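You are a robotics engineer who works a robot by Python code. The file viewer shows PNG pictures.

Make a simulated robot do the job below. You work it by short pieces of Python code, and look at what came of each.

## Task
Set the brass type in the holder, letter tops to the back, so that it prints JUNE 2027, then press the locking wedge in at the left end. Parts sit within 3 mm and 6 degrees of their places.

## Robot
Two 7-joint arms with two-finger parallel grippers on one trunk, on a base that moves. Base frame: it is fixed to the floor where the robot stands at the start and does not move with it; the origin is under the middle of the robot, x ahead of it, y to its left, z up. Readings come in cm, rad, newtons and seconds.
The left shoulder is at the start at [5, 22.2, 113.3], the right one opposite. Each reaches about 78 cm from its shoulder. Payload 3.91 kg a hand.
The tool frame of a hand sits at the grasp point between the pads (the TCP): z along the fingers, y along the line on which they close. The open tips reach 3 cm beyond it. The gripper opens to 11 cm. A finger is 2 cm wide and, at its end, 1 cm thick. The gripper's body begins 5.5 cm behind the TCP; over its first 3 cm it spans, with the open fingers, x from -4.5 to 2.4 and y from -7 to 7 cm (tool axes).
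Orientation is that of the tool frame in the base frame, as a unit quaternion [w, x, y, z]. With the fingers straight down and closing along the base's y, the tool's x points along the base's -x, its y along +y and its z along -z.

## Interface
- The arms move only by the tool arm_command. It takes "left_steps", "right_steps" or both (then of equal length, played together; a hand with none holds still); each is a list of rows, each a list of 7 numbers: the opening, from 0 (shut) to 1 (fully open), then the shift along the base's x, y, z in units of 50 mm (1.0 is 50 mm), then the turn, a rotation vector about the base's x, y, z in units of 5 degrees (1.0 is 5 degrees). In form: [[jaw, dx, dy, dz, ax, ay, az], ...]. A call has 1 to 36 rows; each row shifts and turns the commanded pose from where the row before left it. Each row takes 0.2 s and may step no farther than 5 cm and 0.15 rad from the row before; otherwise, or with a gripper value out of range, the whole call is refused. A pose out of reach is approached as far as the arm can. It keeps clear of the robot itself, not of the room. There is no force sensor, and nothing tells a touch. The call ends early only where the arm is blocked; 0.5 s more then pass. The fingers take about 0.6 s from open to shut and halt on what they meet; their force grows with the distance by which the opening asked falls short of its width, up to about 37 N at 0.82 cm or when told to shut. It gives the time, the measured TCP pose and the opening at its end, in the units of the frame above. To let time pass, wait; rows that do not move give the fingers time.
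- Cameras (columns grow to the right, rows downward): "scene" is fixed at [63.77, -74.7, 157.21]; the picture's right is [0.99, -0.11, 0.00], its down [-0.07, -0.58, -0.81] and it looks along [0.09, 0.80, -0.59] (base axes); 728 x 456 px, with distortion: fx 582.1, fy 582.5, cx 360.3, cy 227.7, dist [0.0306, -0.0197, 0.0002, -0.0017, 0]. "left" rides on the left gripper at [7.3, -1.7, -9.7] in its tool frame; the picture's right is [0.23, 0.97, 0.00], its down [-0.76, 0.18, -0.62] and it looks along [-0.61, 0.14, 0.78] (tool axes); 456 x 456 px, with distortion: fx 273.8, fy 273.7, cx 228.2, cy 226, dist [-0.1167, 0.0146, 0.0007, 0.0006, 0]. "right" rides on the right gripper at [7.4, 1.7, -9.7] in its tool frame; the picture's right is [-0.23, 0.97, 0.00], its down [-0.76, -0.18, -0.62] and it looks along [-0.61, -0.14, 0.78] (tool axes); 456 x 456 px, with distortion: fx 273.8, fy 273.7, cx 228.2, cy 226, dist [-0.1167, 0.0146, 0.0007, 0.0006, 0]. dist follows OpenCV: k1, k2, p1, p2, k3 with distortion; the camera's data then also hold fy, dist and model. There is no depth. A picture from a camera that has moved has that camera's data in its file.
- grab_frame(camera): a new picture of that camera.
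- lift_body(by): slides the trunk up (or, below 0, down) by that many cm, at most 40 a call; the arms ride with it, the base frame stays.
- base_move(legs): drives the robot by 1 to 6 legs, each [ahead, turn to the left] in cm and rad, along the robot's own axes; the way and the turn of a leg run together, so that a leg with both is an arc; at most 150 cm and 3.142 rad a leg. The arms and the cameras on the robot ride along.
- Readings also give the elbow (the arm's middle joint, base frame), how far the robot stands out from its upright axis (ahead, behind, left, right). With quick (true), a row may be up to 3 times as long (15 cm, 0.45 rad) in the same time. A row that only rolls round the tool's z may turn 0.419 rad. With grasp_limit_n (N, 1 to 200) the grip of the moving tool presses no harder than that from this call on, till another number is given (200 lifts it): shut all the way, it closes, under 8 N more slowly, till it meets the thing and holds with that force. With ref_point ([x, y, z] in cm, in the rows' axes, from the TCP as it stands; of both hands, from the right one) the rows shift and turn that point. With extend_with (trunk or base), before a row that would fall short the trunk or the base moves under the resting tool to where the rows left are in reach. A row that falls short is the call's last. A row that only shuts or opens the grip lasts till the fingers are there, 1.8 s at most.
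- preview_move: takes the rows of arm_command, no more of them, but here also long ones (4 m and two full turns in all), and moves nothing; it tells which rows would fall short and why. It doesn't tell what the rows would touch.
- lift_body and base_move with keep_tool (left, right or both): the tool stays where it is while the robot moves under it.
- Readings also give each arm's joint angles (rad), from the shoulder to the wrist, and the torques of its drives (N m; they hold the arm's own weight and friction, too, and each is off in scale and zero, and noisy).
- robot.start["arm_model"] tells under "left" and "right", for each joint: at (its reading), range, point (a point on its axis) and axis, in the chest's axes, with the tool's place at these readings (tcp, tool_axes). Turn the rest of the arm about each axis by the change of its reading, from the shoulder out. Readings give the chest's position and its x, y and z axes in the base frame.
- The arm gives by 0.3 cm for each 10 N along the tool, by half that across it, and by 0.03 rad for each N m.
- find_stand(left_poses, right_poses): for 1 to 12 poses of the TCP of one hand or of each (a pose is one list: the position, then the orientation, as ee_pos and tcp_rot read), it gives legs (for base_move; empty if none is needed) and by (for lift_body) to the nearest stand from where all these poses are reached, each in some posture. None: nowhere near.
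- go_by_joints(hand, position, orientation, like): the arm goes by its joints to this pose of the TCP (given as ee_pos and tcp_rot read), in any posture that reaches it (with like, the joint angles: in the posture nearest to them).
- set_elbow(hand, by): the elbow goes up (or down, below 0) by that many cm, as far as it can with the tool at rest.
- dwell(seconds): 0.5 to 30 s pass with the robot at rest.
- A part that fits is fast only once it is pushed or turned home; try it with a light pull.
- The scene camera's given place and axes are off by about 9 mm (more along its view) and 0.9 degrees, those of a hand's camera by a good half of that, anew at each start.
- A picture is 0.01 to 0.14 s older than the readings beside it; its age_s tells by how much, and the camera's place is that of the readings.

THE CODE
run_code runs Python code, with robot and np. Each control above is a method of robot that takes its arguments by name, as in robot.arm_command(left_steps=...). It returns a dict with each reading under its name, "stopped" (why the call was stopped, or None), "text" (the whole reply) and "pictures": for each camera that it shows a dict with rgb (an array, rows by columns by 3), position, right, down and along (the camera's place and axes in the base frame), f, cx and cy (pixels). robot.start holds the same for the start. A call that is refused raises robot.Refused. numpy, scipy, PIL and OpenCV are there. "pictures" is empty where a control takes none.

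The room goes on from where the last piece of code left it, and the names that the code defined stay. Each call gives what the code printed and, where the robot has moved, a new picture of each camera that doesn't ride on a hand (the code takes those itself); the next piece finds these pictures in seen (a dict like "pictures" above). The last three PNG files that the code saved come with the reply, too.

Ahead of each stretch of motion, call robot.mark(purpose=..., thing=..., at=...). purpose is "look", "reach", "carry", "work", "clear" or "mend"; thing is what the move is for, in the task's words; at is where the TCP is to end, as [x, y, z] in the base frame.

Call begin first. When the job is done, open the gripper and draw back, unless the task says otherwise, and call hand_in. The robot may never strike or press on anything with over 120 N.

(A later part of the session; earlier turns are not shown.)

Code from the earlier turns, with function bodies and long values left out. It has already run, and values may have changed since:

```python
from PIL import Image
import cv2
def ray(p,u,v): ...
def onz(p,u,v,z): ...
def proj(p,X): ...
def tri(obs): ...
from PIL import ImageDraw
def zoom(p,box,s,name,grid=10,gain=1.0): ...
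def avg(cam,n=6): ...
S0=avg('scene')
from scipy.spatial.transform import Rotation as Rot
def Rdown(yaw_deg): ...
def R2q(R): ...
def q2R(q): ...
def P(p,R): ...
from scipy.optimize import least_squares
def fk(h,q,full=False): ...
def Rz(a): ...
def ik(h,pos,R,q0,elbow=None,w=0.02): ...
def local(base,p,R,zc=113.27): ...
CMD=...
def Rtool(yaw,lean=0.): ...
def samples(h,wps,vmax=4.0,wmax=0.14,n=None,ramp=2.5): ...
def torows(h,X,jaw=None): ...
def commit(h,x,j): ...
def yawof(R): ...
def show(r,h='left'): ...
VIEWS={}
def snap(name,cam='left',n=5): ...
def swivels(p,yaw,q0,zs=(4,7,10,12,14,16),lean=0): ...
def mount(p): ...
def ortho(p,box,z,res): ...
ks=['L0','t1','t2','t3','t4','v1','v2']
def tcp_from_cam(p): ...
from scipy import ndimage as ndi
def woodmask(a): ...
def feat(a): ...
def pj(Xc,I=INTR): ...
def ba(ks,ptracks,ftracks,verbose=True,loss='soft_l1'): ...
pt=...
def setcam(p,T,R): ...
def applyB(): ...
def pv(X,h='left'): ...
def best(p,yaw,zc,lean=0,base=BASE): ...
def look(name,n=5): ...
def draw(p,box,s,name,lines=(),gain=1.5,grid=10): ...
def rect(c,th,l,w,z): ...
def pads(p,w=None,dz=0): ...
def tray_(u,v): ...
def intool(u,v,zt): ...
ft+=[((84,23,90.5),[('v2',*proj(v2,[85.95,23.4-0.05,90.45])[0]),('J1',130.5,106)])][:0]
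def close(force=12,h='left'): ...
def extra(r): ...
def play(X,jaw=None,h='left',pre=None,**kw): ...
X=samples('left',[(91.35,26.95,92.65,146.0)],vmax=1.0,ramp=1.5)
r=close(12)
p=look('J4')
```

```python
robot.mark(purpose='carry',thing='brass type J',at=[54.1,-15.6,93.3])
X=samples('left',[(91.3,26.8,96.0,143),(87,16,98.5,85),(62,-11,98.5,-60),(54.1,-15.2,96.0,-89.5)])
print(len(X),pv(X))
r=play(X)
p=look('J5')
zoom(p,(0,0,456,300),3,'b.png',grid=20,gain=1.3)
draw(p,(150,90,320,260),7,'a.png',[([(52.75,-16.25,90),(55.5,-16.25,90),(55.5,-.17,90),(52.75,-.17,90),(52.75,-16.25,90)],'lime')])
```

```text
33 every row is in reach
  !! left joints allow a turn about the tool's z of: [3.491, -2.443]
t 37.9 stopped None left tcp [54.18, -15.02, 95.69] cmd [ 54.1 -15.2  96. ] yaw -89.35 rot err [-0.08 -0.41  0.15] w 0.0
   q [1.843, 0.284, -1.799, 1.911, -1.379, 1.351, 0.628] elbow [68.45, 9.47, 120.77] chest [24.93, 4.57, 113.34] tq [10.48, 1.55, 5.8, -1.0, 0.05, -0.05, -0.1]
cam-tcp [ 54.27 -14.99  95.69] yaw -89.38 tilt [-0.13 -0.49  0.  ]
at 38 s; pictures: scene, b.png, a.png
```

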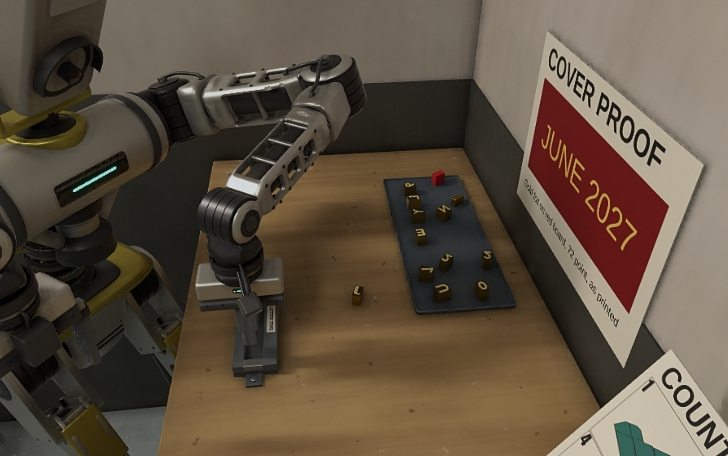

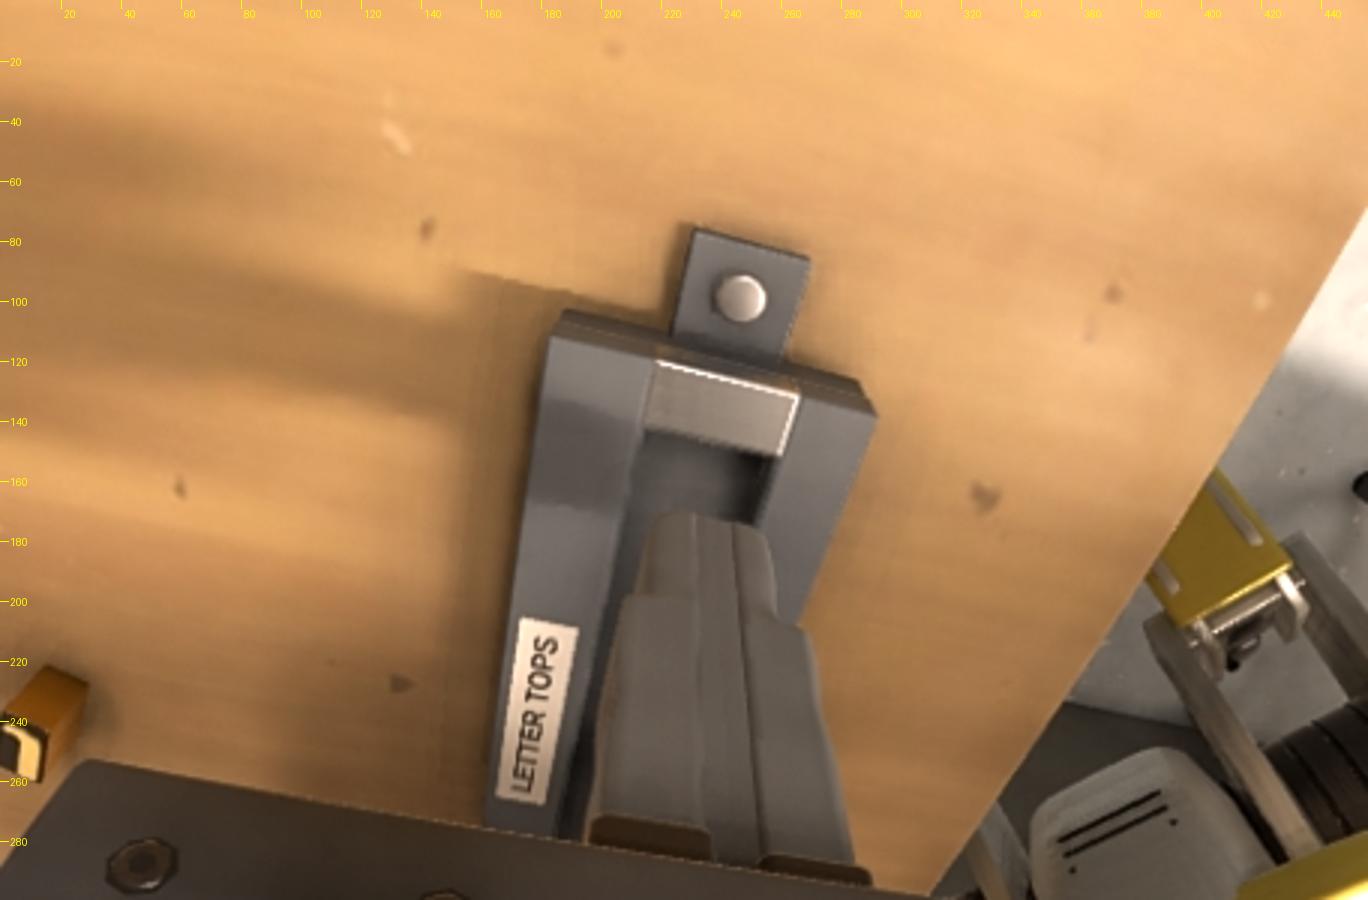

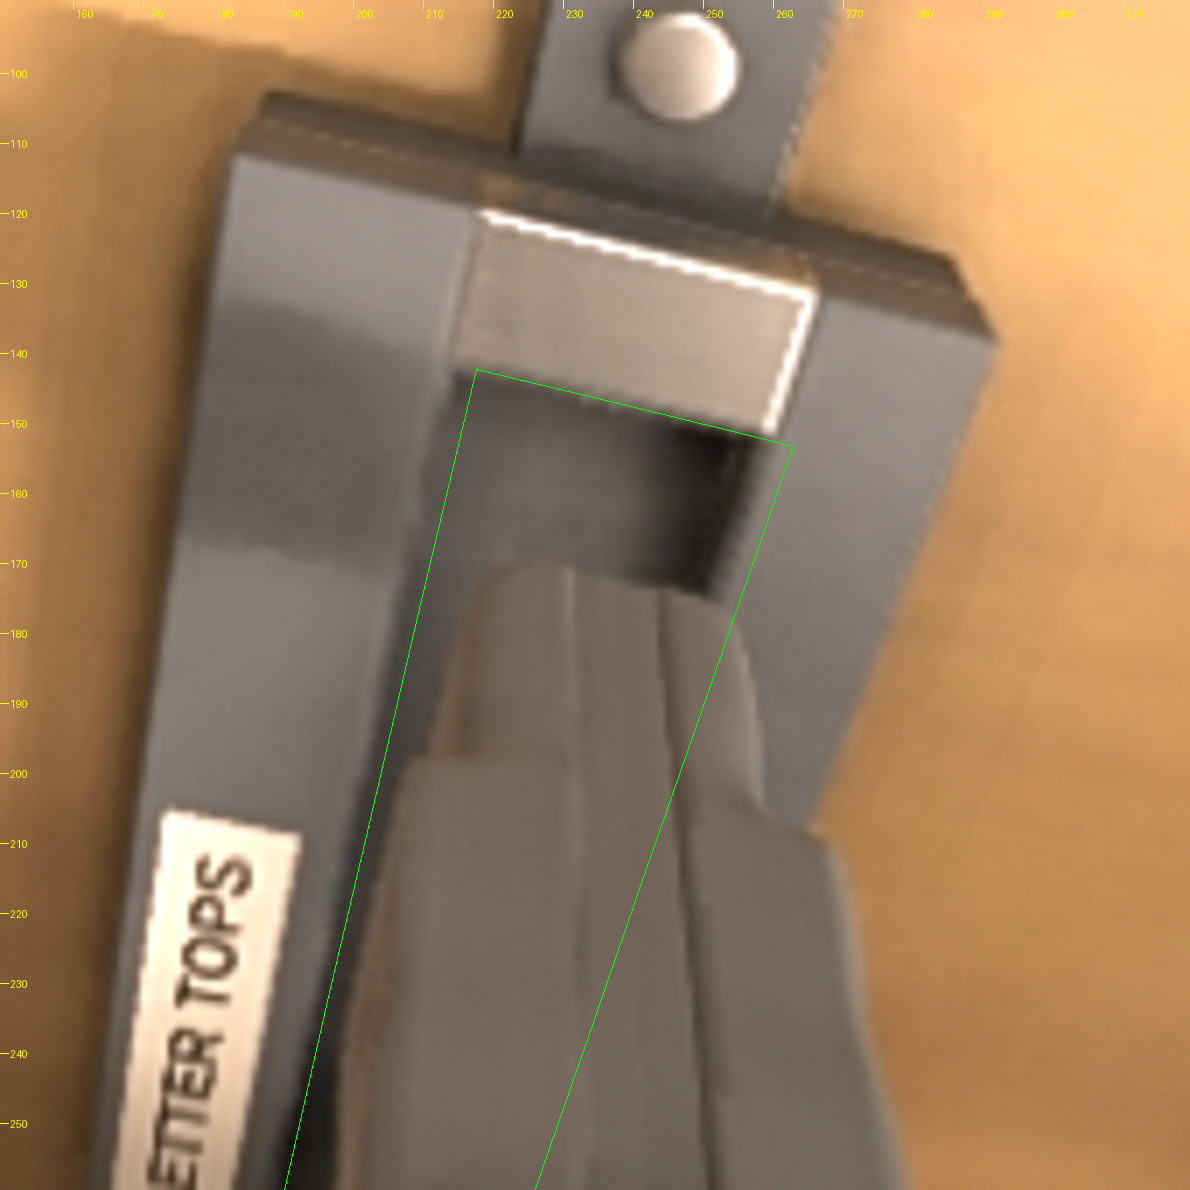

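```python
s=snap('s5','scene');J5=VIEWS['J5']
a=zoom(s,(335,270,385,320),12,None,gain=1.6);b=zoom(J5,(0,210,50,270),10,None,gain=1.4)
im=Image.new('RGB',(1100,600));im.paste(a,(0,0));im.paste(b,(600,0));im.save('a.png')
zoom(s,(380,160,525,320),6,'b.png',gain=1.5)
print(onz(J5,15.5,221.5,87.85),onz(J5,29,227.5,87.85),onz(J5,13,261,90.05),onz(J5,13,243,90.05))
for n,uv in [('BRtop',(182.7,111.5)),('FRtop',(292.3,138.3)),('lab1',(172.6,205)),('lab2',(192.5,208.8)),('blk1',(214.3,142.3)),('blk2',(260.5,151.8))]:
    print(n,onz(J5,*uv,90.0))
print('BRbot',onz(J5,187.7,102.5,87.85),'FRbot',onz(J5,285.3,126.2,87.85))
print('seam',[onz(J5,185.3,107,z) for z in (88.8,89,89.2)],[onz(J5,288.3,132,z) for z in (88.8,89,89.2)])
print(np.abs(cv2.GaussianBlur(s['rgb'],(0,0),1).astype(int)-cv2.GaussianBlur(S0['rgb'],(0,0),1))[165:315,385:520].max(2).max())
```

```text
[71.16 -4.6  87.85] [69.97 -4.21 87.85] [70.72 -1.95 90.05] [70.11 -4.31 90.05]
BRtop [ 57.75 -17.52  90.  ]
FRtop [ 51.39 -17.57  90.  ]
lab1 [ 57.48 -11.22  90.  ]
lab2 [ 56.12 -11.25  90.  ]
blk1 [ 55.68 -16.2   90.  ]
blk2 [ 52.91 -16.31  90.  ]
BRbot [ 57.75 -17.48  87.85] FRbot [ 51.45 -17.56  87.85]
seam [array([ 57.76, -17.45,  88.8 ]), array([ 57.74, -17.51,  89.  ]), array([ 57.72, -17.56,  89.2 ])] [array([ 51.4 , -17.52,  88.8 ]), array([ 51.46, -17.58,  89.  ]), array([ 51.52, -17.64,  89.2 ])]
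100
at 38 s; pictures: a.png, b.png
```

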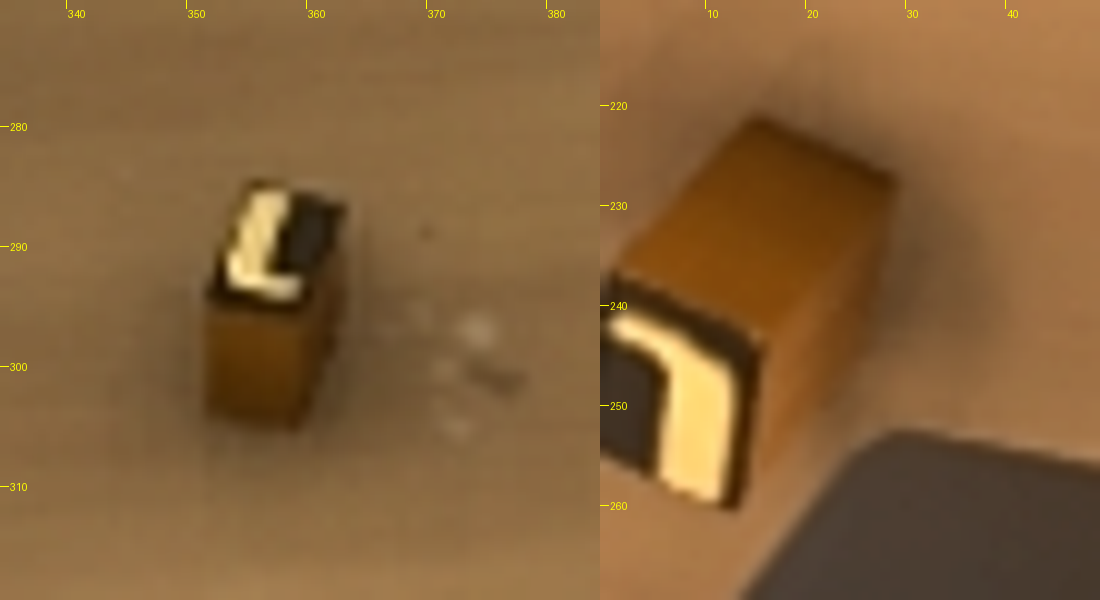

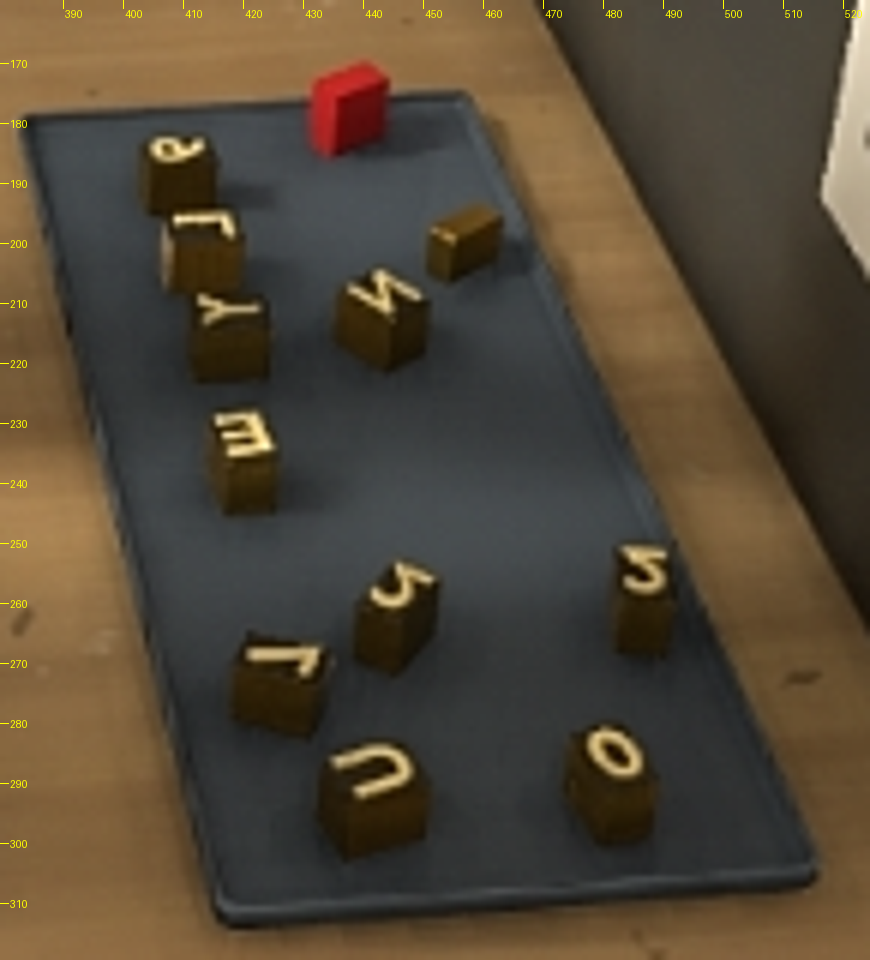

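```python
CMD['left']['p']=np.array([54.18,-15.08,95.72])
robot.mark(purpose='mend',thing='brass type J',at=[70.9,-3.2,91.9])
X=samples('left',[(63,-9,96.3,-50),(70.9,-3.2,94.3,-17)])
r=play(X,jaw=.36)
p=look('J6')
draw(p,(170,130,300,250),8,'a.png',pads(p)+[(rect((70.9,-3.2),73,2.54,1.32,90.02),'lime')])
```

```text
!! left joints allow a turn about the tool's z of: [4.189, -1.745]
t 40.8 stopped None left tcp [71.0, -3.05, 94.49] cmd [70.9 -3.2 94.3] yaw -17.14 rot err [ 0.23 -0.03 -0.14] w 4.0
   q [1.902, 0.831, -1.979, 1.906, -1.41, 1.354, 1.325] elbow [70.46, 25.2, 119.27] chest [24.9, 4.7, 113.1] tq [10.43, -0.63, 5.39, -0.62, -0.1, 0.02, -0.16]
cam-tcp [71.19 -2.97 94.46] yaw -17.10 tilt [ 0.19 -0.09  0.  ]
at 41 s; pictures: scene, a.png
```

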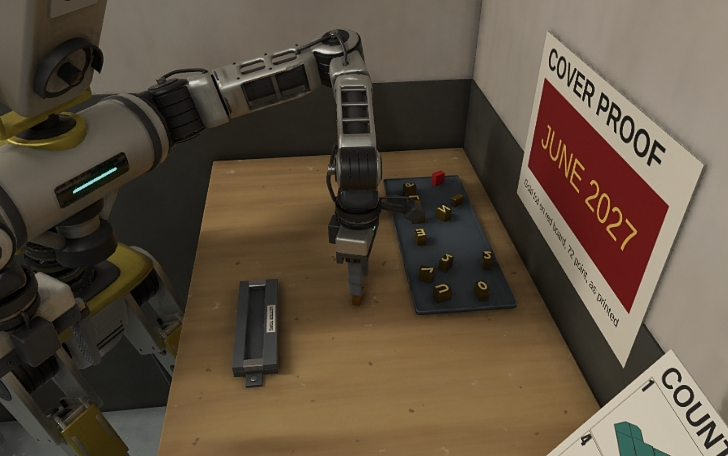

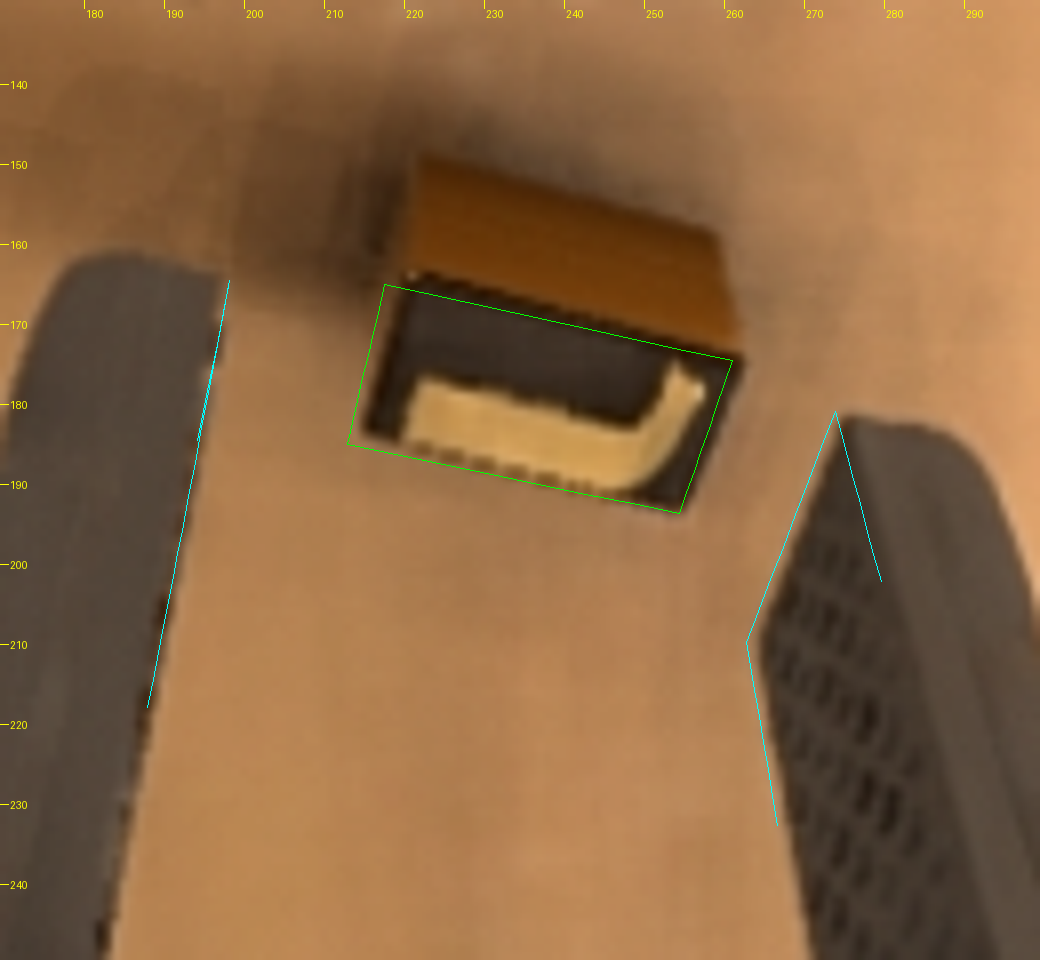

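```python
def meas(corners,zt):
    C=np.array([intool(*uv,zt) for uv in corners]);e=C[1]-C[0]+(C[2]-C[3] if len(C)>2 else 0)
    print('zt',zt,C[:,:2].round(2).tolist(),'mean',C.mean(0),'len %.3f'%np.linalg.norm(C[1]-C[0]),'dyaw %.2f'%np.degrees(np.arctan2(e[0],e[1])));return C
for zt in (4.3,4.45,4.6): C=meas([(220.3,163.3),(262.7,174.0),(255,193.5),(214.7,183.5)],zt);meas([(222,148.5),(259.3,158.5)],zt+2.17)
C=meas([(220.3,163.3),(262.7,174.0),(255,193.5),(214.7,183.5)],4.45)
d=CMD['left']['R']@(C.mean(0)-[0,0,1.85]);print(d)
X=samples('left',[(*(CMD['left']['p']+d),-18.3)],vmax=1.0,ramp=1.5)
r=play(X)
r=close(25)
p=look('J7',1)
draw(p,(170,140,300,260),8,'a.png',pads(p))
```

```text
zt 4.3 [[0.65, -0.83], [0.57, 1.64], [-0.77, 1.59], [-0.67, -0.87]] mean [-0.05  0.38  4.3 ] len 2.476 dyaw -2.17
zt 6.47 [[0.63, -0.77], [0.53, 1.66]] mean [0.58 0.44 6.47] len 2.436 dyaw -2.32
zt 4.45 [[0.58, -0.82], [0.5, 1.68], [-0.86, 1.63], [-0.75, -0.86]] mean [-0.13  0.41  4.45] len 2.502 dyaw -2.17
zt 6.62 [[0.57, -0.76], [0.47, 1.69]] mean [0.52 0.47 6.62] len 2.459 dyaw -2.32
zt 4.6 [[0.51, -0.81], [0.43, 1.72], [-0.95, 1.67], [-0.84, -0.85]] mean [-0.21  0.43  4.6 ] len 2.529 dyaw -2.17
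zt 6.77 [[0.5, -0.75], [0.4, 1.73]] mean [0.45 0.49 6.77] len 2.482 dyaw -2.32
zt 4.45 [[0.58, -0.82], [0.5, 1.68], [-0.86, 1.63], [-0.75, -0.86]] mean [-0.13  0.41  4.45] len 2.502 dyaw -2.17
[-0.25 -0.35 -2.6 ]
  !! left joints allow a turn about the tool's z of: [4.189, -1.745]
t 41.9 stopped None left tcp [70.73, -3.44, 91.79] cmd [70.65 -3.55 91.7 ] yaw -18.06 rot err [0.24 0.08 0.24] w 4.0
   q [1.845, 0.806, -1.997, 1.899, -1.461, 1.304, 1.332] elbow [70.9, 24.59, 118.34] chest [24.9, 4.7, 113.11] tq [10.09, -0.84, 5.21, -0.57, -0.15, -0.11, -0.08]
t 43.0 stopped None left tcp [70.73, -3.45, 91.78] cmd [70.65 -3.55 91.7 ] yaw -18.06 rot err [ 0.23 -0.04  0.24] w 2.44
   q [1.845, 0.805, -1.997, 1.899, -1.461, 1.304, 1.332] elbow [70.9, 24.59, 118.34] chest [24.9, 4.7, 113.1] tq [10.58, 0.02, 5.53, -0.28, -0.05, -0.02, -0.12]
cam-tcp [70.77 -3.37 91.86] yaw -18.00 tilt [ 0.28 -0.11  0.  ]
at 43 s; pictures: scene, a.png
```

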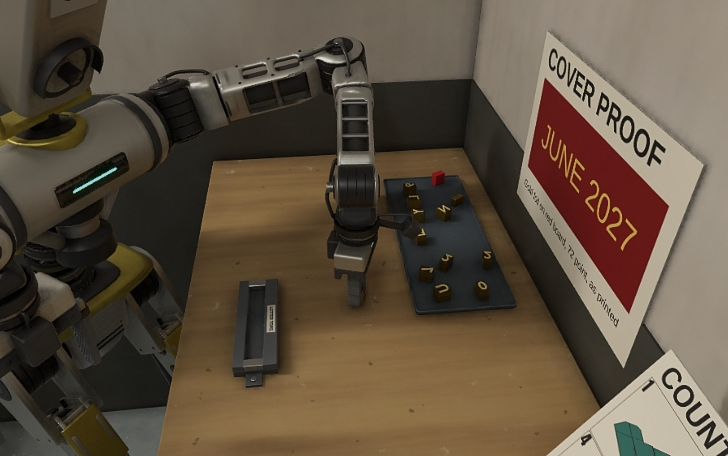

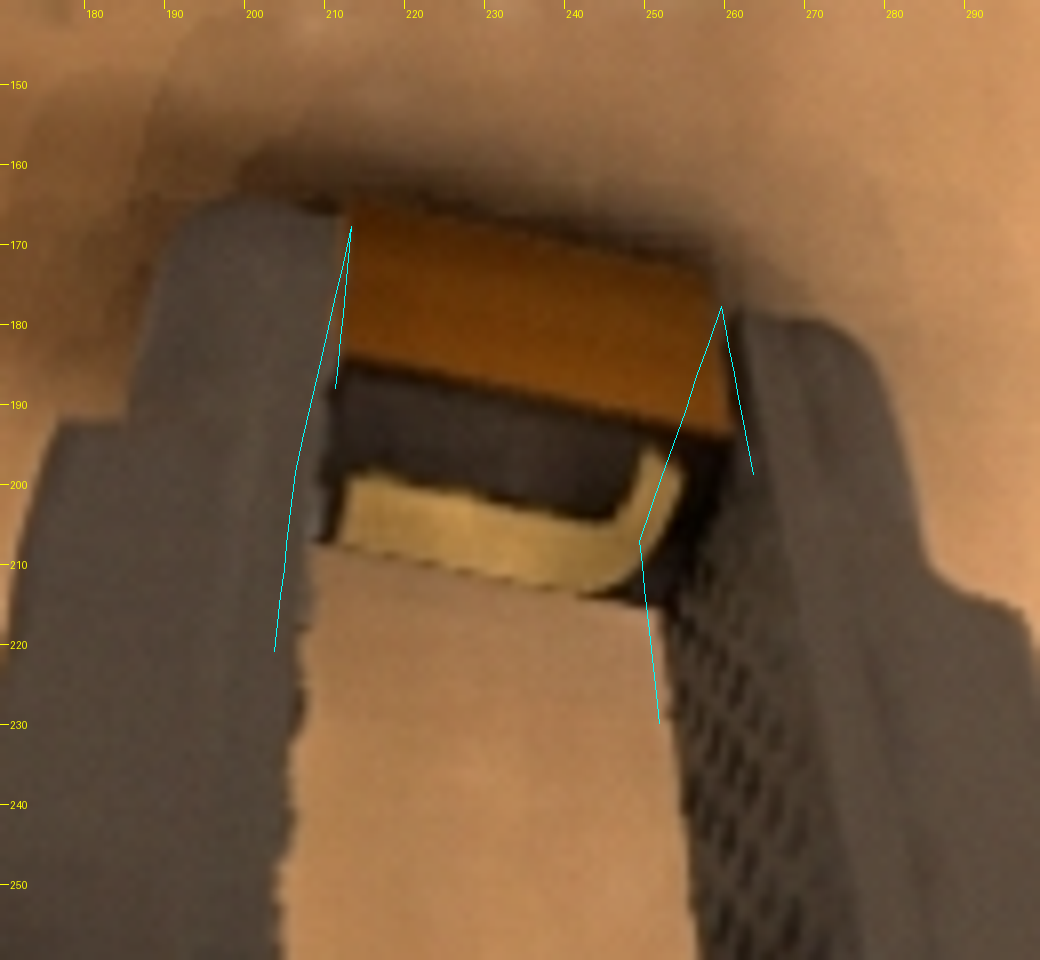

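```python
def edgepos(p,u0=228,u1=244,v0=170,v1=205):
    # sub-pixel row of the side face / top face boundary of the held sort
    a=p['rgb'].astype(float);g=(a[...,0]-a[...,2]);out=[]
    prof=np.mean([ndi.map_coordinates(g,[np.arange(v0,v1,.25)+0.2*(u-236),np.full(int((v1-v0)*4),u)],order=3) for u in range(u0,u1)],0)
    d=ndi.gaussian_filter1d(prof,2,order=1);return v0+.25*d.argmin(),v0+.25*d.argmax()
print(edgepos(VIEWS['J7']))
c=CMD['left']['p']
r=play(samples('left',[(c[0],c[1],c[2]+1.0,-18.3)],vmax=1.0,ramp=1.5))
p=look('J8',1);print(edgepos(p))
r=robot.dwell(seconds=2);show(r)
p2=look('J9',1);print(edgepos(p2))
a=draw(p,(190,150,280,230),7,None);b=draw(p2,(190,150,280,230),7,None)
im=Image.new('RGB',(1260,560));im.paste(a,(0,0));im.paste(b,(630,0));im.save('a.png')
```

```text
(np.float64(188.75), np.float64(203.25))
  !! left joints allow a turn about the tool's z of: [4.189, -1.745]
t 43.9 stopped None left tcp [70.7, -3.48, 92.72] cmd [70.65 -3.55 92.7 ] yaw -18.06 rot err [ 0.23 -0.04  0.24] w 2.44
   q [1.888, 0.805, -2.012, 1.902, -1.428, 1.311, 1.325] elbow [70.44, 23.98, 118.97] chest [25.02, 4.73, 112.89] tq [10.71, 0.36, 5.68, -0.11, -0.01, -0.01, -0.16]
cam-tcp [70.84 -3.39 92.78] yaw -18.16 tilt [ 0.21 -0.1   0.  ]
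(np.float64(188.75), np.float64(203.25))
t 45.9 stopped None left tcp [70.7, -3.46, 92.69] cmd [70.65 -3.55 92.7 ] yaw -18.06 rot err [ 0.23 -0.04  0.24] w 2.44
   q [1.887, 0.805, -2.012, 1.902, -1.428, 1.311, 1.325] elbow [70.44, 23.98, 118.97] chest [25.02, 4.74, 112.89] tq [10.27, -0.04, 5.65, -0.74, -0.06, -0.04, -0.1]
cam-tcp [70.85 -3.37 92.76] yaw -18.15 tilt [ 0.24 -0.1   0.  ]
(np.float64(188.75), np.float64(203.25))
at 46 s; pictures: scene, a.png
```

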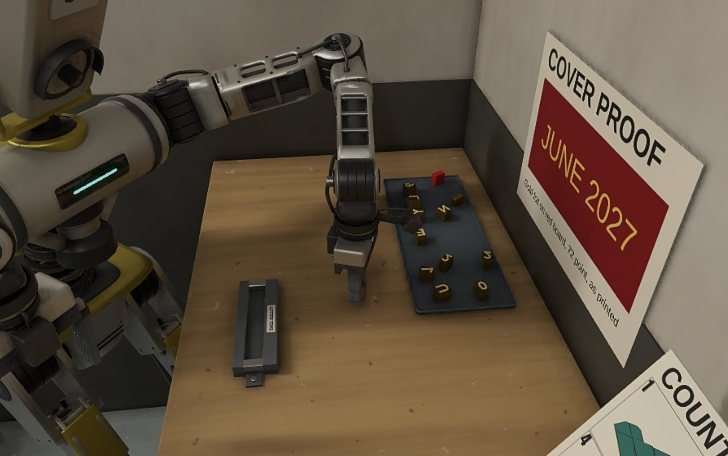

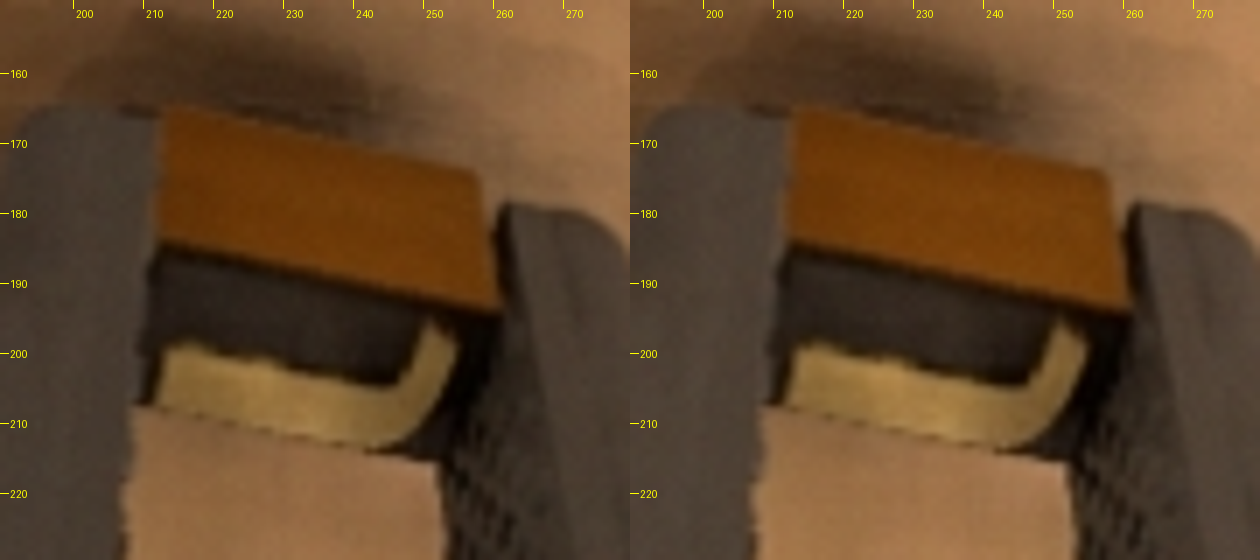

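```python
robot.mark(purpose='carry',thing='brass type J',at=[54.25,-15.6,93.1])
X=samples('left',[(67,-6,95.3,-36),(57,-13.4,95.6,-80),(54.2,-15.4,95.0,-89.4)],vmax=3,wmax=.12)
r=play(X)
p=look('J10',3);print(len(X),edgepos(p))
draw(p,(150,90,320,260),7,'a.png')
```

```text
!! left joints allow a turn about the tool's z of: [3.491, -2.443]
t 48.8 stopped None left tcp [54.25, -15.33, 95.06] cmd [ 54.2 -15.4  95. ] yaw -89.35 rot err [ 0.   -0.32  0.05] w 2.44
   q [1.826, 0.281, -1.803, 1.895, -1.389, 1.347, 0.618] elbow [68.77, 9.04, 120.07] chest [24.9, 4.67, 113.28] tq [10.65, 1.75, 5.64, -0.55, -0.12, -0.13, -0.1]
cam-tcp [ 54.49 -15.24  95.17] yaw -89.27 tilt [-0.04 -0.28  0.  ]
13 (np.float64(188.75), np.float64(202.75))
at 49 s; pictures: scene, a.png
```

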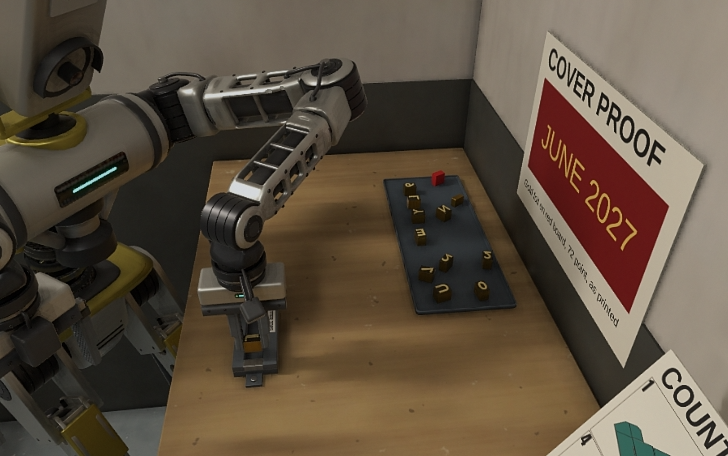

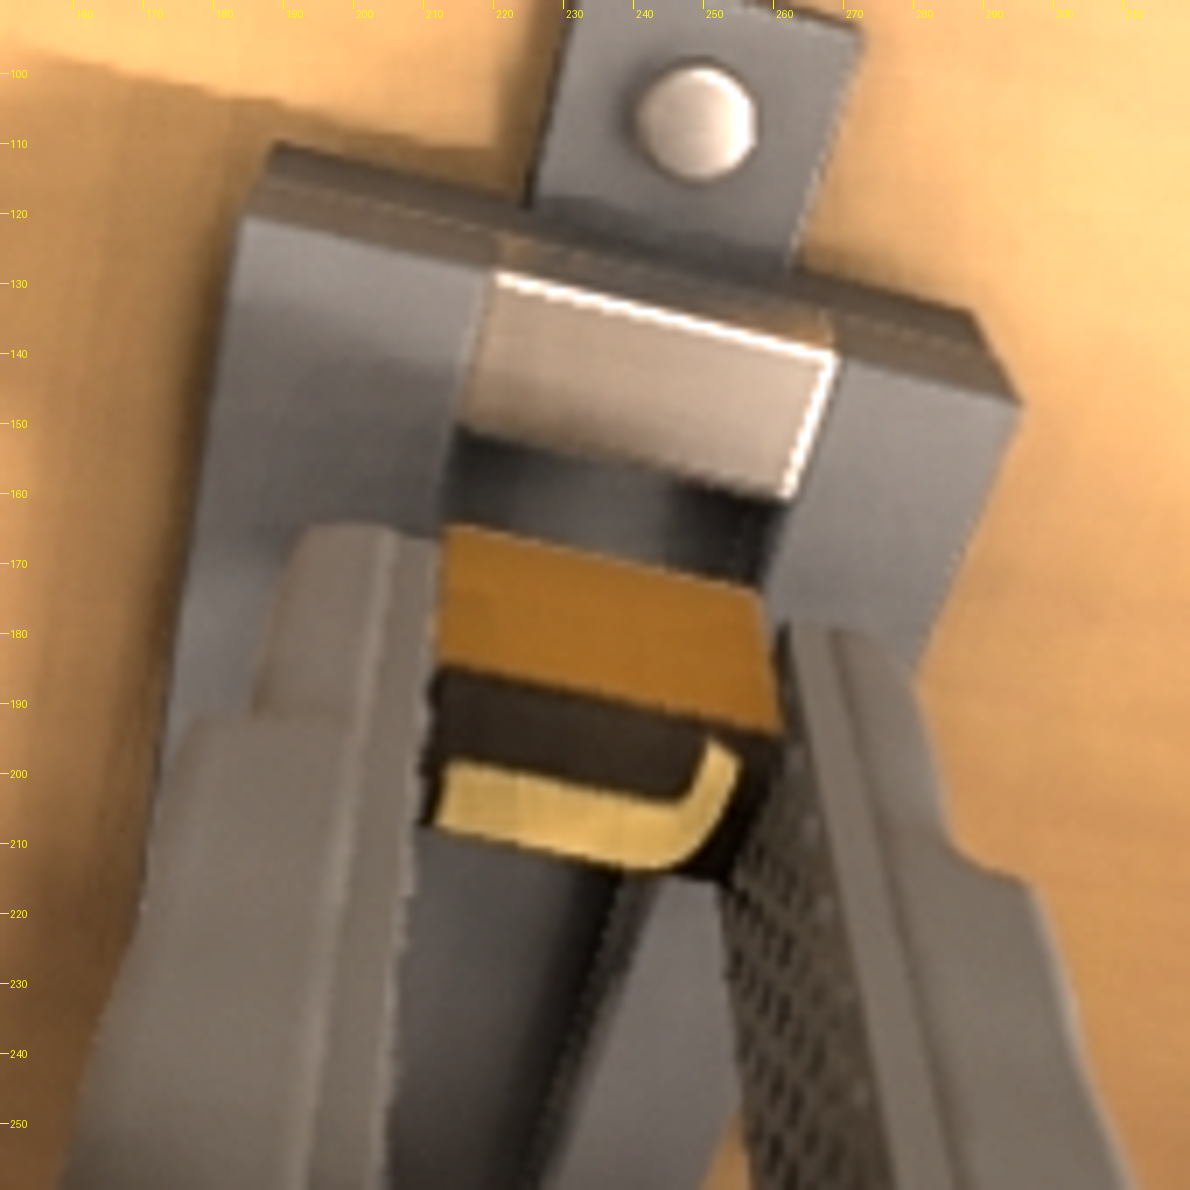

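```python
J10=VIEWS['J10']
ft2=ft[:4]+[ft[4],ft[5],
 ((51.4,-17.6,90),[('t2',422.5,196.7),('t4',256.3,275.6),('J5',292.3,138.3),('J10',295.7,147.2)]),
 ((57.7,-17.5,90),[('t4',240.3,244.7),('J5',182.7,111.5),('J10',184,120.5)]),
 ((57.7,-17.5,87.9),[('t4',239.3,233.5),('J5',187.7,102.5),('J10',188.8,109.8)]),
 ((51.4,-17.6,87.9),[('J5',285.3,126.2),('J10',288,134)]),
 ((57.4,-11.3,90),[('t2',408,131.8),('t4',195.5,259.6),('J5',172.6,205)]),((56,-11,90),[('t2',401,144.5),('t4',199.3,266.2),('J5',192.5,208.8)]),ft[-2],ft[-1]]
def addspecks(k,refs,box=(40,104,-42,48),res=0.06,z=87.85):
    out=[];o=ortho(VIEWS[k],box,z,res);g=feat(o);mk=ndi.binary_erosion(woodmask(o),iterations=14)
    F={r:(feat(a),ndi.binary_erosion(woodmask(a),iterations=14)) for r in refs for a in [ortho(VIEWS[r],box,z,res)]}
    c=cv2.cornerMinEigenVal(g,11,3)*mk
    for i,j in np.argwhere((c==ndi.maximum_filter(c,31))&(c>3e-5)):
        if min(i,j)<25 or i>g.shape[0]-26 or j>g.shape[1]-26: continue
        w=np.array([box[1]-i*res,box[3]-j*res,z]);T=g[i-13:i+14,j-13:j+14];tr=[(k,*proj(VIEWS[k],w)[0])]
        for k2,(g2,m2) in F.items():
            if not m2[i,j]: continue
            m=cv2.matchTemplate(g2[i-21:i+22,j-21:j+22],T,cv2.TM_CCOEFF_NORMED);a,b=np.unravel_index(m.argmax(),m.shape)
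            if m[a,b]>.85 and 0<a<16 and 0<b<16:
                da=.5*(m[a-1,b]-m[a+1,b])/(m[a-1,b]-2*m[a,b]+m[a+1,b]);db=.5*(m[a,b-1]-m[a,b+1])/(m[a,b-1]-2*m[a,b]+m[a,b+1])
                tr.append((k2,*proj(VIEWS[k2],w-np.array([a+da-8,b+db-8,0])*res)[0]))
        if len(tr)>1: out.append((w,tr))
    return out
pt2=pt+addspecks('J5',['J10','t2','t4'])+addspecks('J6',['t2','t3','t4','v1'])
ks2=ks+['J5','J6','J10']
B=ba(ks2,pt2,ft2,verbose=False);pt2=[t for i,t in enumerate(pt2) if B['res'][B['pi']==i].max()<.7]
B=ba(ks2,pt2,ft2);applyB();print(len(pt2));print(B['Pt'][-14:])
for k,pts in [('J5',[(214.3,142.3),(260.5,151.8),(218,119),(266.3,131)]),('J10',[(214.7,150.2),(263.3,161),(220,127.5),(269.5,139.5)]),('t2',[(279,114.5),(293.2,117.8),(283,146),(269.7,143.5)])]:
    print(k,[onz(VIEWS[k],*uv,90.0)[:2] for uv in pts])
```

```text
mount [ 7.22 -1.95 -9.55] +- [0.05 0.03 0.08] rot [-0.01 -0.08 -0.38] +- [0.07 0.1  0.08] table 87.865 0.084 pad [0.95 3.   5.51] tipres [-0.05  0.16  0.03 -0.13  0.23 -0.21 -0.3   0.15]
   L0 [0.03 0.04 0.01] [ 0.02 -0.03  0.04]
   t1 [-0.02 -0.03  0.05] [0.01 0.   0.03]
   t2 [-0.   -0.02  0.04] [-0.04 -0.03 -0.07]
   t3 [ 0.04  0.01 -0.06] [ 0.02 -0.02 -0.05]
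   t4 [ 0.06 -0.01 -0.02] [-0.01 -0.01  0.03]
   v1 [-0.01  0.02  0.01] [-0.01 -0.01  0.02]
   v2 [-0.01 -0.03  0.07] [-0.02  0.04  0.01]
   J5 [-0.01  0.01 -0.01] [0.01 0.   0.09]
   J6 [-0.06  0.03 -0.03] [ 0.03 -0.01 -0.05]
   J10 [-0.   -0.01 -0.08] [-0.    0.02 -0.02]
median res 0.14300365991755631 158
52
[[ 84.91  10.1   90.54]
 [ 83.48  10.02  90.56]
 [ 84.8   12.05  90.49]
 [ 83.41  11.97  90.47]
 [ 51.24   1.1   89.91]
 [ 57.57   1.18  89.95]
 [ 51.42 -17.58  90.04]
 [ 57.72 -17.53  90.11]
 [ 57.73 -17.5   87.96]
 [ 51.47 -17.57  87.93]
 [ 57.44 -11.3   90.12]
 [ 56.1  -11.31  90.12]
 [ 57.35  -5.27  90.01]
 [ 56.05  -5.24  90.17]]
J5 [array([ 55.68, -16.19]), array([ 52.91, -16.3 ]), array([ 55.77, -17.56]), array([ 52.98, -17.58])]
J10 [array([ 55.77, -16.23]), array([ 52.9 , -16.28]), array([ 55.78, -17.58]), array([ 52.98, -17.61])]
t2 [array([55.55,  1.21]), array([55.6 , -0.13]), array([52.83, -0.15]), array([52.76,  1.16])]
at 49 s; pictures: none, as the robot has not moved
```

```python
HO=np.array([54.31,-16.27,90.07]);HR=Rz(0.5)
def H2W(X): return HO+np.array(X,float)@HR.T
def W2H(X): return (np.array(X,float)-HO)@HR
HM=dict(aF=-2.88,aB=3.42,bR=-1.3,bL=17.4,cF=-1.38,cB=1.38,e0=0.,e1=16.1,l0=1.84,l1=3.16,m0=4.95,m1=11.0,bRb=-1.3)
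def hsegs():
    m=HM
    return [('aF',(m['aF'],m['bR']+.2,0),(m['aF'],m['bL']-.2,0),(-1,0,0)),('aB',(m['aB'],m['bR']+.2,0),(m['aB'],m['bL']-.2,0),(1,0,0)),
     ('bR',(m['aF']+.2,m['bR'],0),(m['cF']-.2,m['bR'],0),(0,-1,0)),('bR',(m['cB']+.2,m['bR'],0),(m['aB']-.2,m['bR'],0),(0,-1,0)),
     ('bL',(m['aF']+.2,m['bL'],0),(m['aB']-.2,m['bL'],0),(0,1,0)),
     ('e0',(-1.2,m['e0'],0),(1.2,m['e0'],0),(0,1,0)),('e1',(-1.2,m['e1'],0),(1.2,m['e1'],0),(0,-1,0)),
     ('l0',(m['l0'],m['m0']+.2,.02),(m['l0'],m['m1']-.2,.02),(-1,0,0)),('l1',(m['l1'],m['m0']+.2,.02),(m['l1'],m['m1']-.2,.02),(1,0,0)),
     ('m0',(m['l0']+.15,m['m0'],.02),(m['l1']-.15,m['m0'],.02),(0,-1,0)),('m1',(m['l0']+.15,m['m1'],.02),(m['l1']-.15,m['m1'],.02),(0,1,0)),
     ('bRb',(m['aF']+.2,m['bRb'],-2.2),(-1.3,m['bRb'],-2.2),(0,-1,0)),('bRb',(1.3,m['bRb'],-2.2),(m['aB']-.2,m['bRb'],-2.2),(0,-1,0))]
def box8(x0,x1,y0,y1,z0,z1): return np.array([[x,y,z] for x in(x0,x1) for y in(y0,y1) for z in(z0,z1)],float)
def tproj(X): return pj((np.array(X,float)-B['mp'])@B['mR'])
LINE=[0.]  # length of the set line
def occl(p,held=True):
    m=np.zeros((456,456),'u1');w=p['w']/2
    def add(uv): cv2.fillConvexPoly(m,cv2.convexHull(np.clip(uv,-2000,2000).astype('i4')),1)
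    for s in(1,-1):
        add(tproj(box8(-1.05,1.05,s*w,s*(w+1.1),1,3.05)));add(tproj(box8(-1.15,1.15,s*w,s*(w+1.8),-5.5,1.2)))
    if held: add(tproj(box8(-1.0,1.25,-1.3,1.3,1.6,4.4)))
    if LINE[0]>0: add(proj(p,H2W(box8(-1.35,1.35,0,LINE[0],0,1.4))))
    add(np.array([[0,235],[28,250],[456,315],[456,456],[0,456]]))
    m[:3]=1;m[:,:3]=1;m[:,-3:]=1
    return cv2.dilate(m,np.ones((7,7),'u1'))>0
def edgeobs(p,segs,held,rng=4,toW=H2W,mask=None):
    a=np.log(p['rgb'].astype(float)+15);m=occl(p,held) if mask is None else mask;out=[]
    for n,A,Bq,N in segs:
        A,Bq,N=map(np.array,(A,Bq,N));k=max(3,int(np.linalg.norm(Bq-A)/.2))
        for t in np.linspace(0,1,k):
            X=A+(Bq-A)*t;dd=(Bq-A)/np.linalg.norm(Bq-A);uv,uv2,uv3=proj(p,toW([X,X+dd*.1,X+N*.1]))
            if not(5<uv[0]<450 and 5<uv[1]<450) or m[int(uv[1]),int(uv[0])]: continue
            tg=(uv2-uv)/np.linalg.norm(uv2-uv);nr=np.array([-tg[1],tg[0]]);sc=(uv3-uv)@nr/.1
            if sc<0: nr=-nr;sc=-sc
            s=np.arange(-rng-1,rng+1.01,.125);pr=0
            for o in(-1,0,1):
                q=uv+o*tg+s[:,None]*nr;pr=pr+np.stack([ndi.map_coordinates(a[...,c],[q[:,1],q[:,0]],order=1) for c in range(3)],1)/3
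            g=np.linalg.norm(ndi.gaussian_filter1d(np.exp(pr),5,axis=0,order=1,mode='nearest'),axis=1)*8
            gg=g*np.exp(-.5*(s/rng)**2);i=gg[8:-8].argmax()+8;i=max(0,i-4)+g[max(0,i-4):i+5].argmax()
            if g[i]>7 and 8<i<len(s)-9: out.append((n,X,uv+s[i]*nr,nr,s[i]/sc))
    return out
def report(ob):
    print({n:(round(float(np.median([o[4] for o in ob if o[0]==n])),3),sum(o[0]==n for o in ob)) for n in dict.fromkeys(o[0] for o in ob)})
for k in ['t2','t4','J5','J10']:
    VIEWS[k].setdefault('w',11);print(k,end=' ');report(edgeobs(VIEWS[k],hsegs(),k=='J10',rng=3))
```

```text
t2 {'aF': (0.078, 89), 'aB': (-0.021, 66), 'bR': (0.065, 8), 'bL': (0.079, 29), 'e0': (0.017, 11), 'e1': (-0.049, 11), 'l0': (0.0, 28), 'l1': (-0.011, 28), 'm0': (-0.014, 5), 'm1': (-0.038, 5), 'bRb': (-0.057, 3)}
t4 {'aB': (-0.062, 42), 'bR': (-0.032, 13), 'e0': (-0.035, 11), 'l1': (0.021, 8), 'm0': (-0.054, 5), 'bRb': (-0.018, 15)}
J5 {'aF': (0.048, 17), 'aB': (-0.017, 36), 'bR': (-0.014, 13), 'e0': (-0.023, 11), 'l1': (-0.009, 25), 'm0': (-0.031, 4), 'bRb': (-0.023, 14)}
J10 {'aF': (0.039, 17), 'aB': (-0.021, 14), 'bR': (-0.02, 13), 'bRb': (-0.031, 14)}
at 49 s; pictures: none, as the robot has not moved
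```

```python
HM.update(aF=-2.92,aB=3.40,bR=-1.28,e0=-.02,bL=17.45,e1=16.14,m0=4.98,m1=10.97,bRb=-1.28)
def fitpose(p,held=True,segs=None,verbose=True):
    T0,R0_=p['raw'];T0=(T0+p['tcp'])/2;x=np.zeros(6);setcam(p,T0,R0_);segs=segs or hsegs()
    for rng in (5,3,2):
        ob=edgeobs(p,segs,held,rng);X=H2W([o[1] for o in ob]);uv=np.array([o[2] for o in ob]);nr=np.array([o[3] for o in ob])
        cnt={n:sum(o[0]==n for o in ob) for n in set(o[0] for o in ob)};sg=np.array([.3*np.sqrt(max(1,cnt[o[0]]/2.5)) for o in ob])
        def f(x):
            R=Rot.from_rotvec(x[3:]).as_matrix()@R0_;e=((pj((((X-T0-x[:3])@R)-B['mp'])@B['mR'])-uv)*nr).sum(1)
            e=np.sign(e)*np.sqrt(2*.5**2*(np.sqrt(1+(e/.5)**2)-1))
            return np.r_[e/sg,x[:2]/.15,x[2]/.06,x[3:]/.002]
        s=least_squares(f,x);x=s.x;setcam(p,T0+x[:3],Rot.from_rotvec(x[3:]).as_matrix()@R0_)
    if verbose:
        print('fit shift',x[:3],np.degrees(x[3:]),'sd',np.sqrt(np.diag(np.linalg.inv(s.jac.T@s.jac)))[:3].round(3).tolist(),'TCP in holder',W2H(p['T']).round(3).tolist(),'yaw rel %.2f'%(yawof(p['R'])-.5+90));report(edgeobs(p,segs,held,2))
    return p
def hlines(): 
    m=HM
    return [(H2W([s[1],s[2]]),'lime') for s in hsegs()]+[(H2W([(a,0,0),(a,16.1,0)]),'magenta') for a in(-1.38,1.38)]
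fitpose(J10)
for zt in (1.75,1.9):
    C=meas([(211.7,184.3),(261,194.3)],zt);F=meas([(212.3,164.3),(258,173.7)],zt+2.17)
    print('holder frame top',W2H(J10['T']+C@J10['R'].T).round(3).tolist(),'foot',W2H(J10['T']+F@J10['R'].T).round(3).tolist())
draw(J10,(150,90,320,260),7,'a.png',hlines())
def orthoH(p,box,z,res=.01,gain=1.5,name=None,lines=()):
    # box=(a0,a1,b0,b1); up = back (+a), left = +b
    a0,a1,b0,b1=box;As=np.arange(a1,a0,-res);Bs=np.arange(b1,b0,-res);Bm,Am=np.meshgrid(Bs,As)
    Xc=(H2W(np.c_[Am.ravel(),Bm.ravel(),np.full(Am.size,z)])-p['position'])@np.array([p['right'],p['down'],p['along']]).T
    uv=pj(Xc,p).astype('f4').reshape(*Am.shape,2)
    im=Image.fromarray(np.clip(cv2.remap(p['rgb'],uv[...,0],uv[...,1],cv2.INTER_CUBIC)*gain,0,255).astype('u1'));d=ImageDraw.Draw(im)
    for b in np.arange(np.ceil(b0*2)/2,b1,.5):
        X=(b1-b)/res;d.line([X,0,X,12],fill='yellow');d.text((X+2,12),'%g'%b,fill='yellow')
    for a in np.arange(np.ceil(a0*2)/2,a1,.5):
        Y=(a1-a)/res;d.line([0,Y,12,Y],fill='yellow');d.text((14,Y-5),'%g'%a,fill='yellow')
    if name: im.save(name)
    return im
orthoH(J10,(-3.2,3.7,-2,9),0,name='b.png',gain=1.8)
```

```text
fit shift [ 0.11  0.03 -0.02] [-0.   -0.01  0.03] sd [0.014, 0.017, 0.034] TCP in holder [0.178, 1.014, 5.022] yaw rel 0.26
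{'aF': (0.0, 17), 'aB': (0.0, 14), 'bR': (0.007, 13), 'bRb': (-0.008, 15)}
zt 1.75 [[0.71, -1.2], [0.72, 1.24]] mean [0.72 0.02 1.75] len 2.435 dyaw 0.33
zt 3.92 [[0.68, -1.27], [0.71, 1.28]] mean [0.69 0.01 3.92] len 2.553 dyaw 0.74
holder frame top [[1.389, 0.309, 3.278], [-1.046, 0.283, 3.266]] foot [[1.469, 0.34, 1.109], [-1.083, 0.295, 1.096]]
zt 1.9 [[0.62, -1.19], [0.64, 1.28]] mean [0.63 0.05 1.9 ] len 2.467 dyaw 0.33
zt 4.07 [[0.6, -1.26], [0.64, 1.32]] mean [0.62 0.03 4.07] len 2.581 dyaw 0.74
holder frame top [[1.379, 0.395, 3.128], [-1.088, 0.369, 3.116]] foot [[1.462, 0.412, 0.959], [-1.119, 0.367, 0.946]]
at 49 s; pictures: a.png, b.png
```

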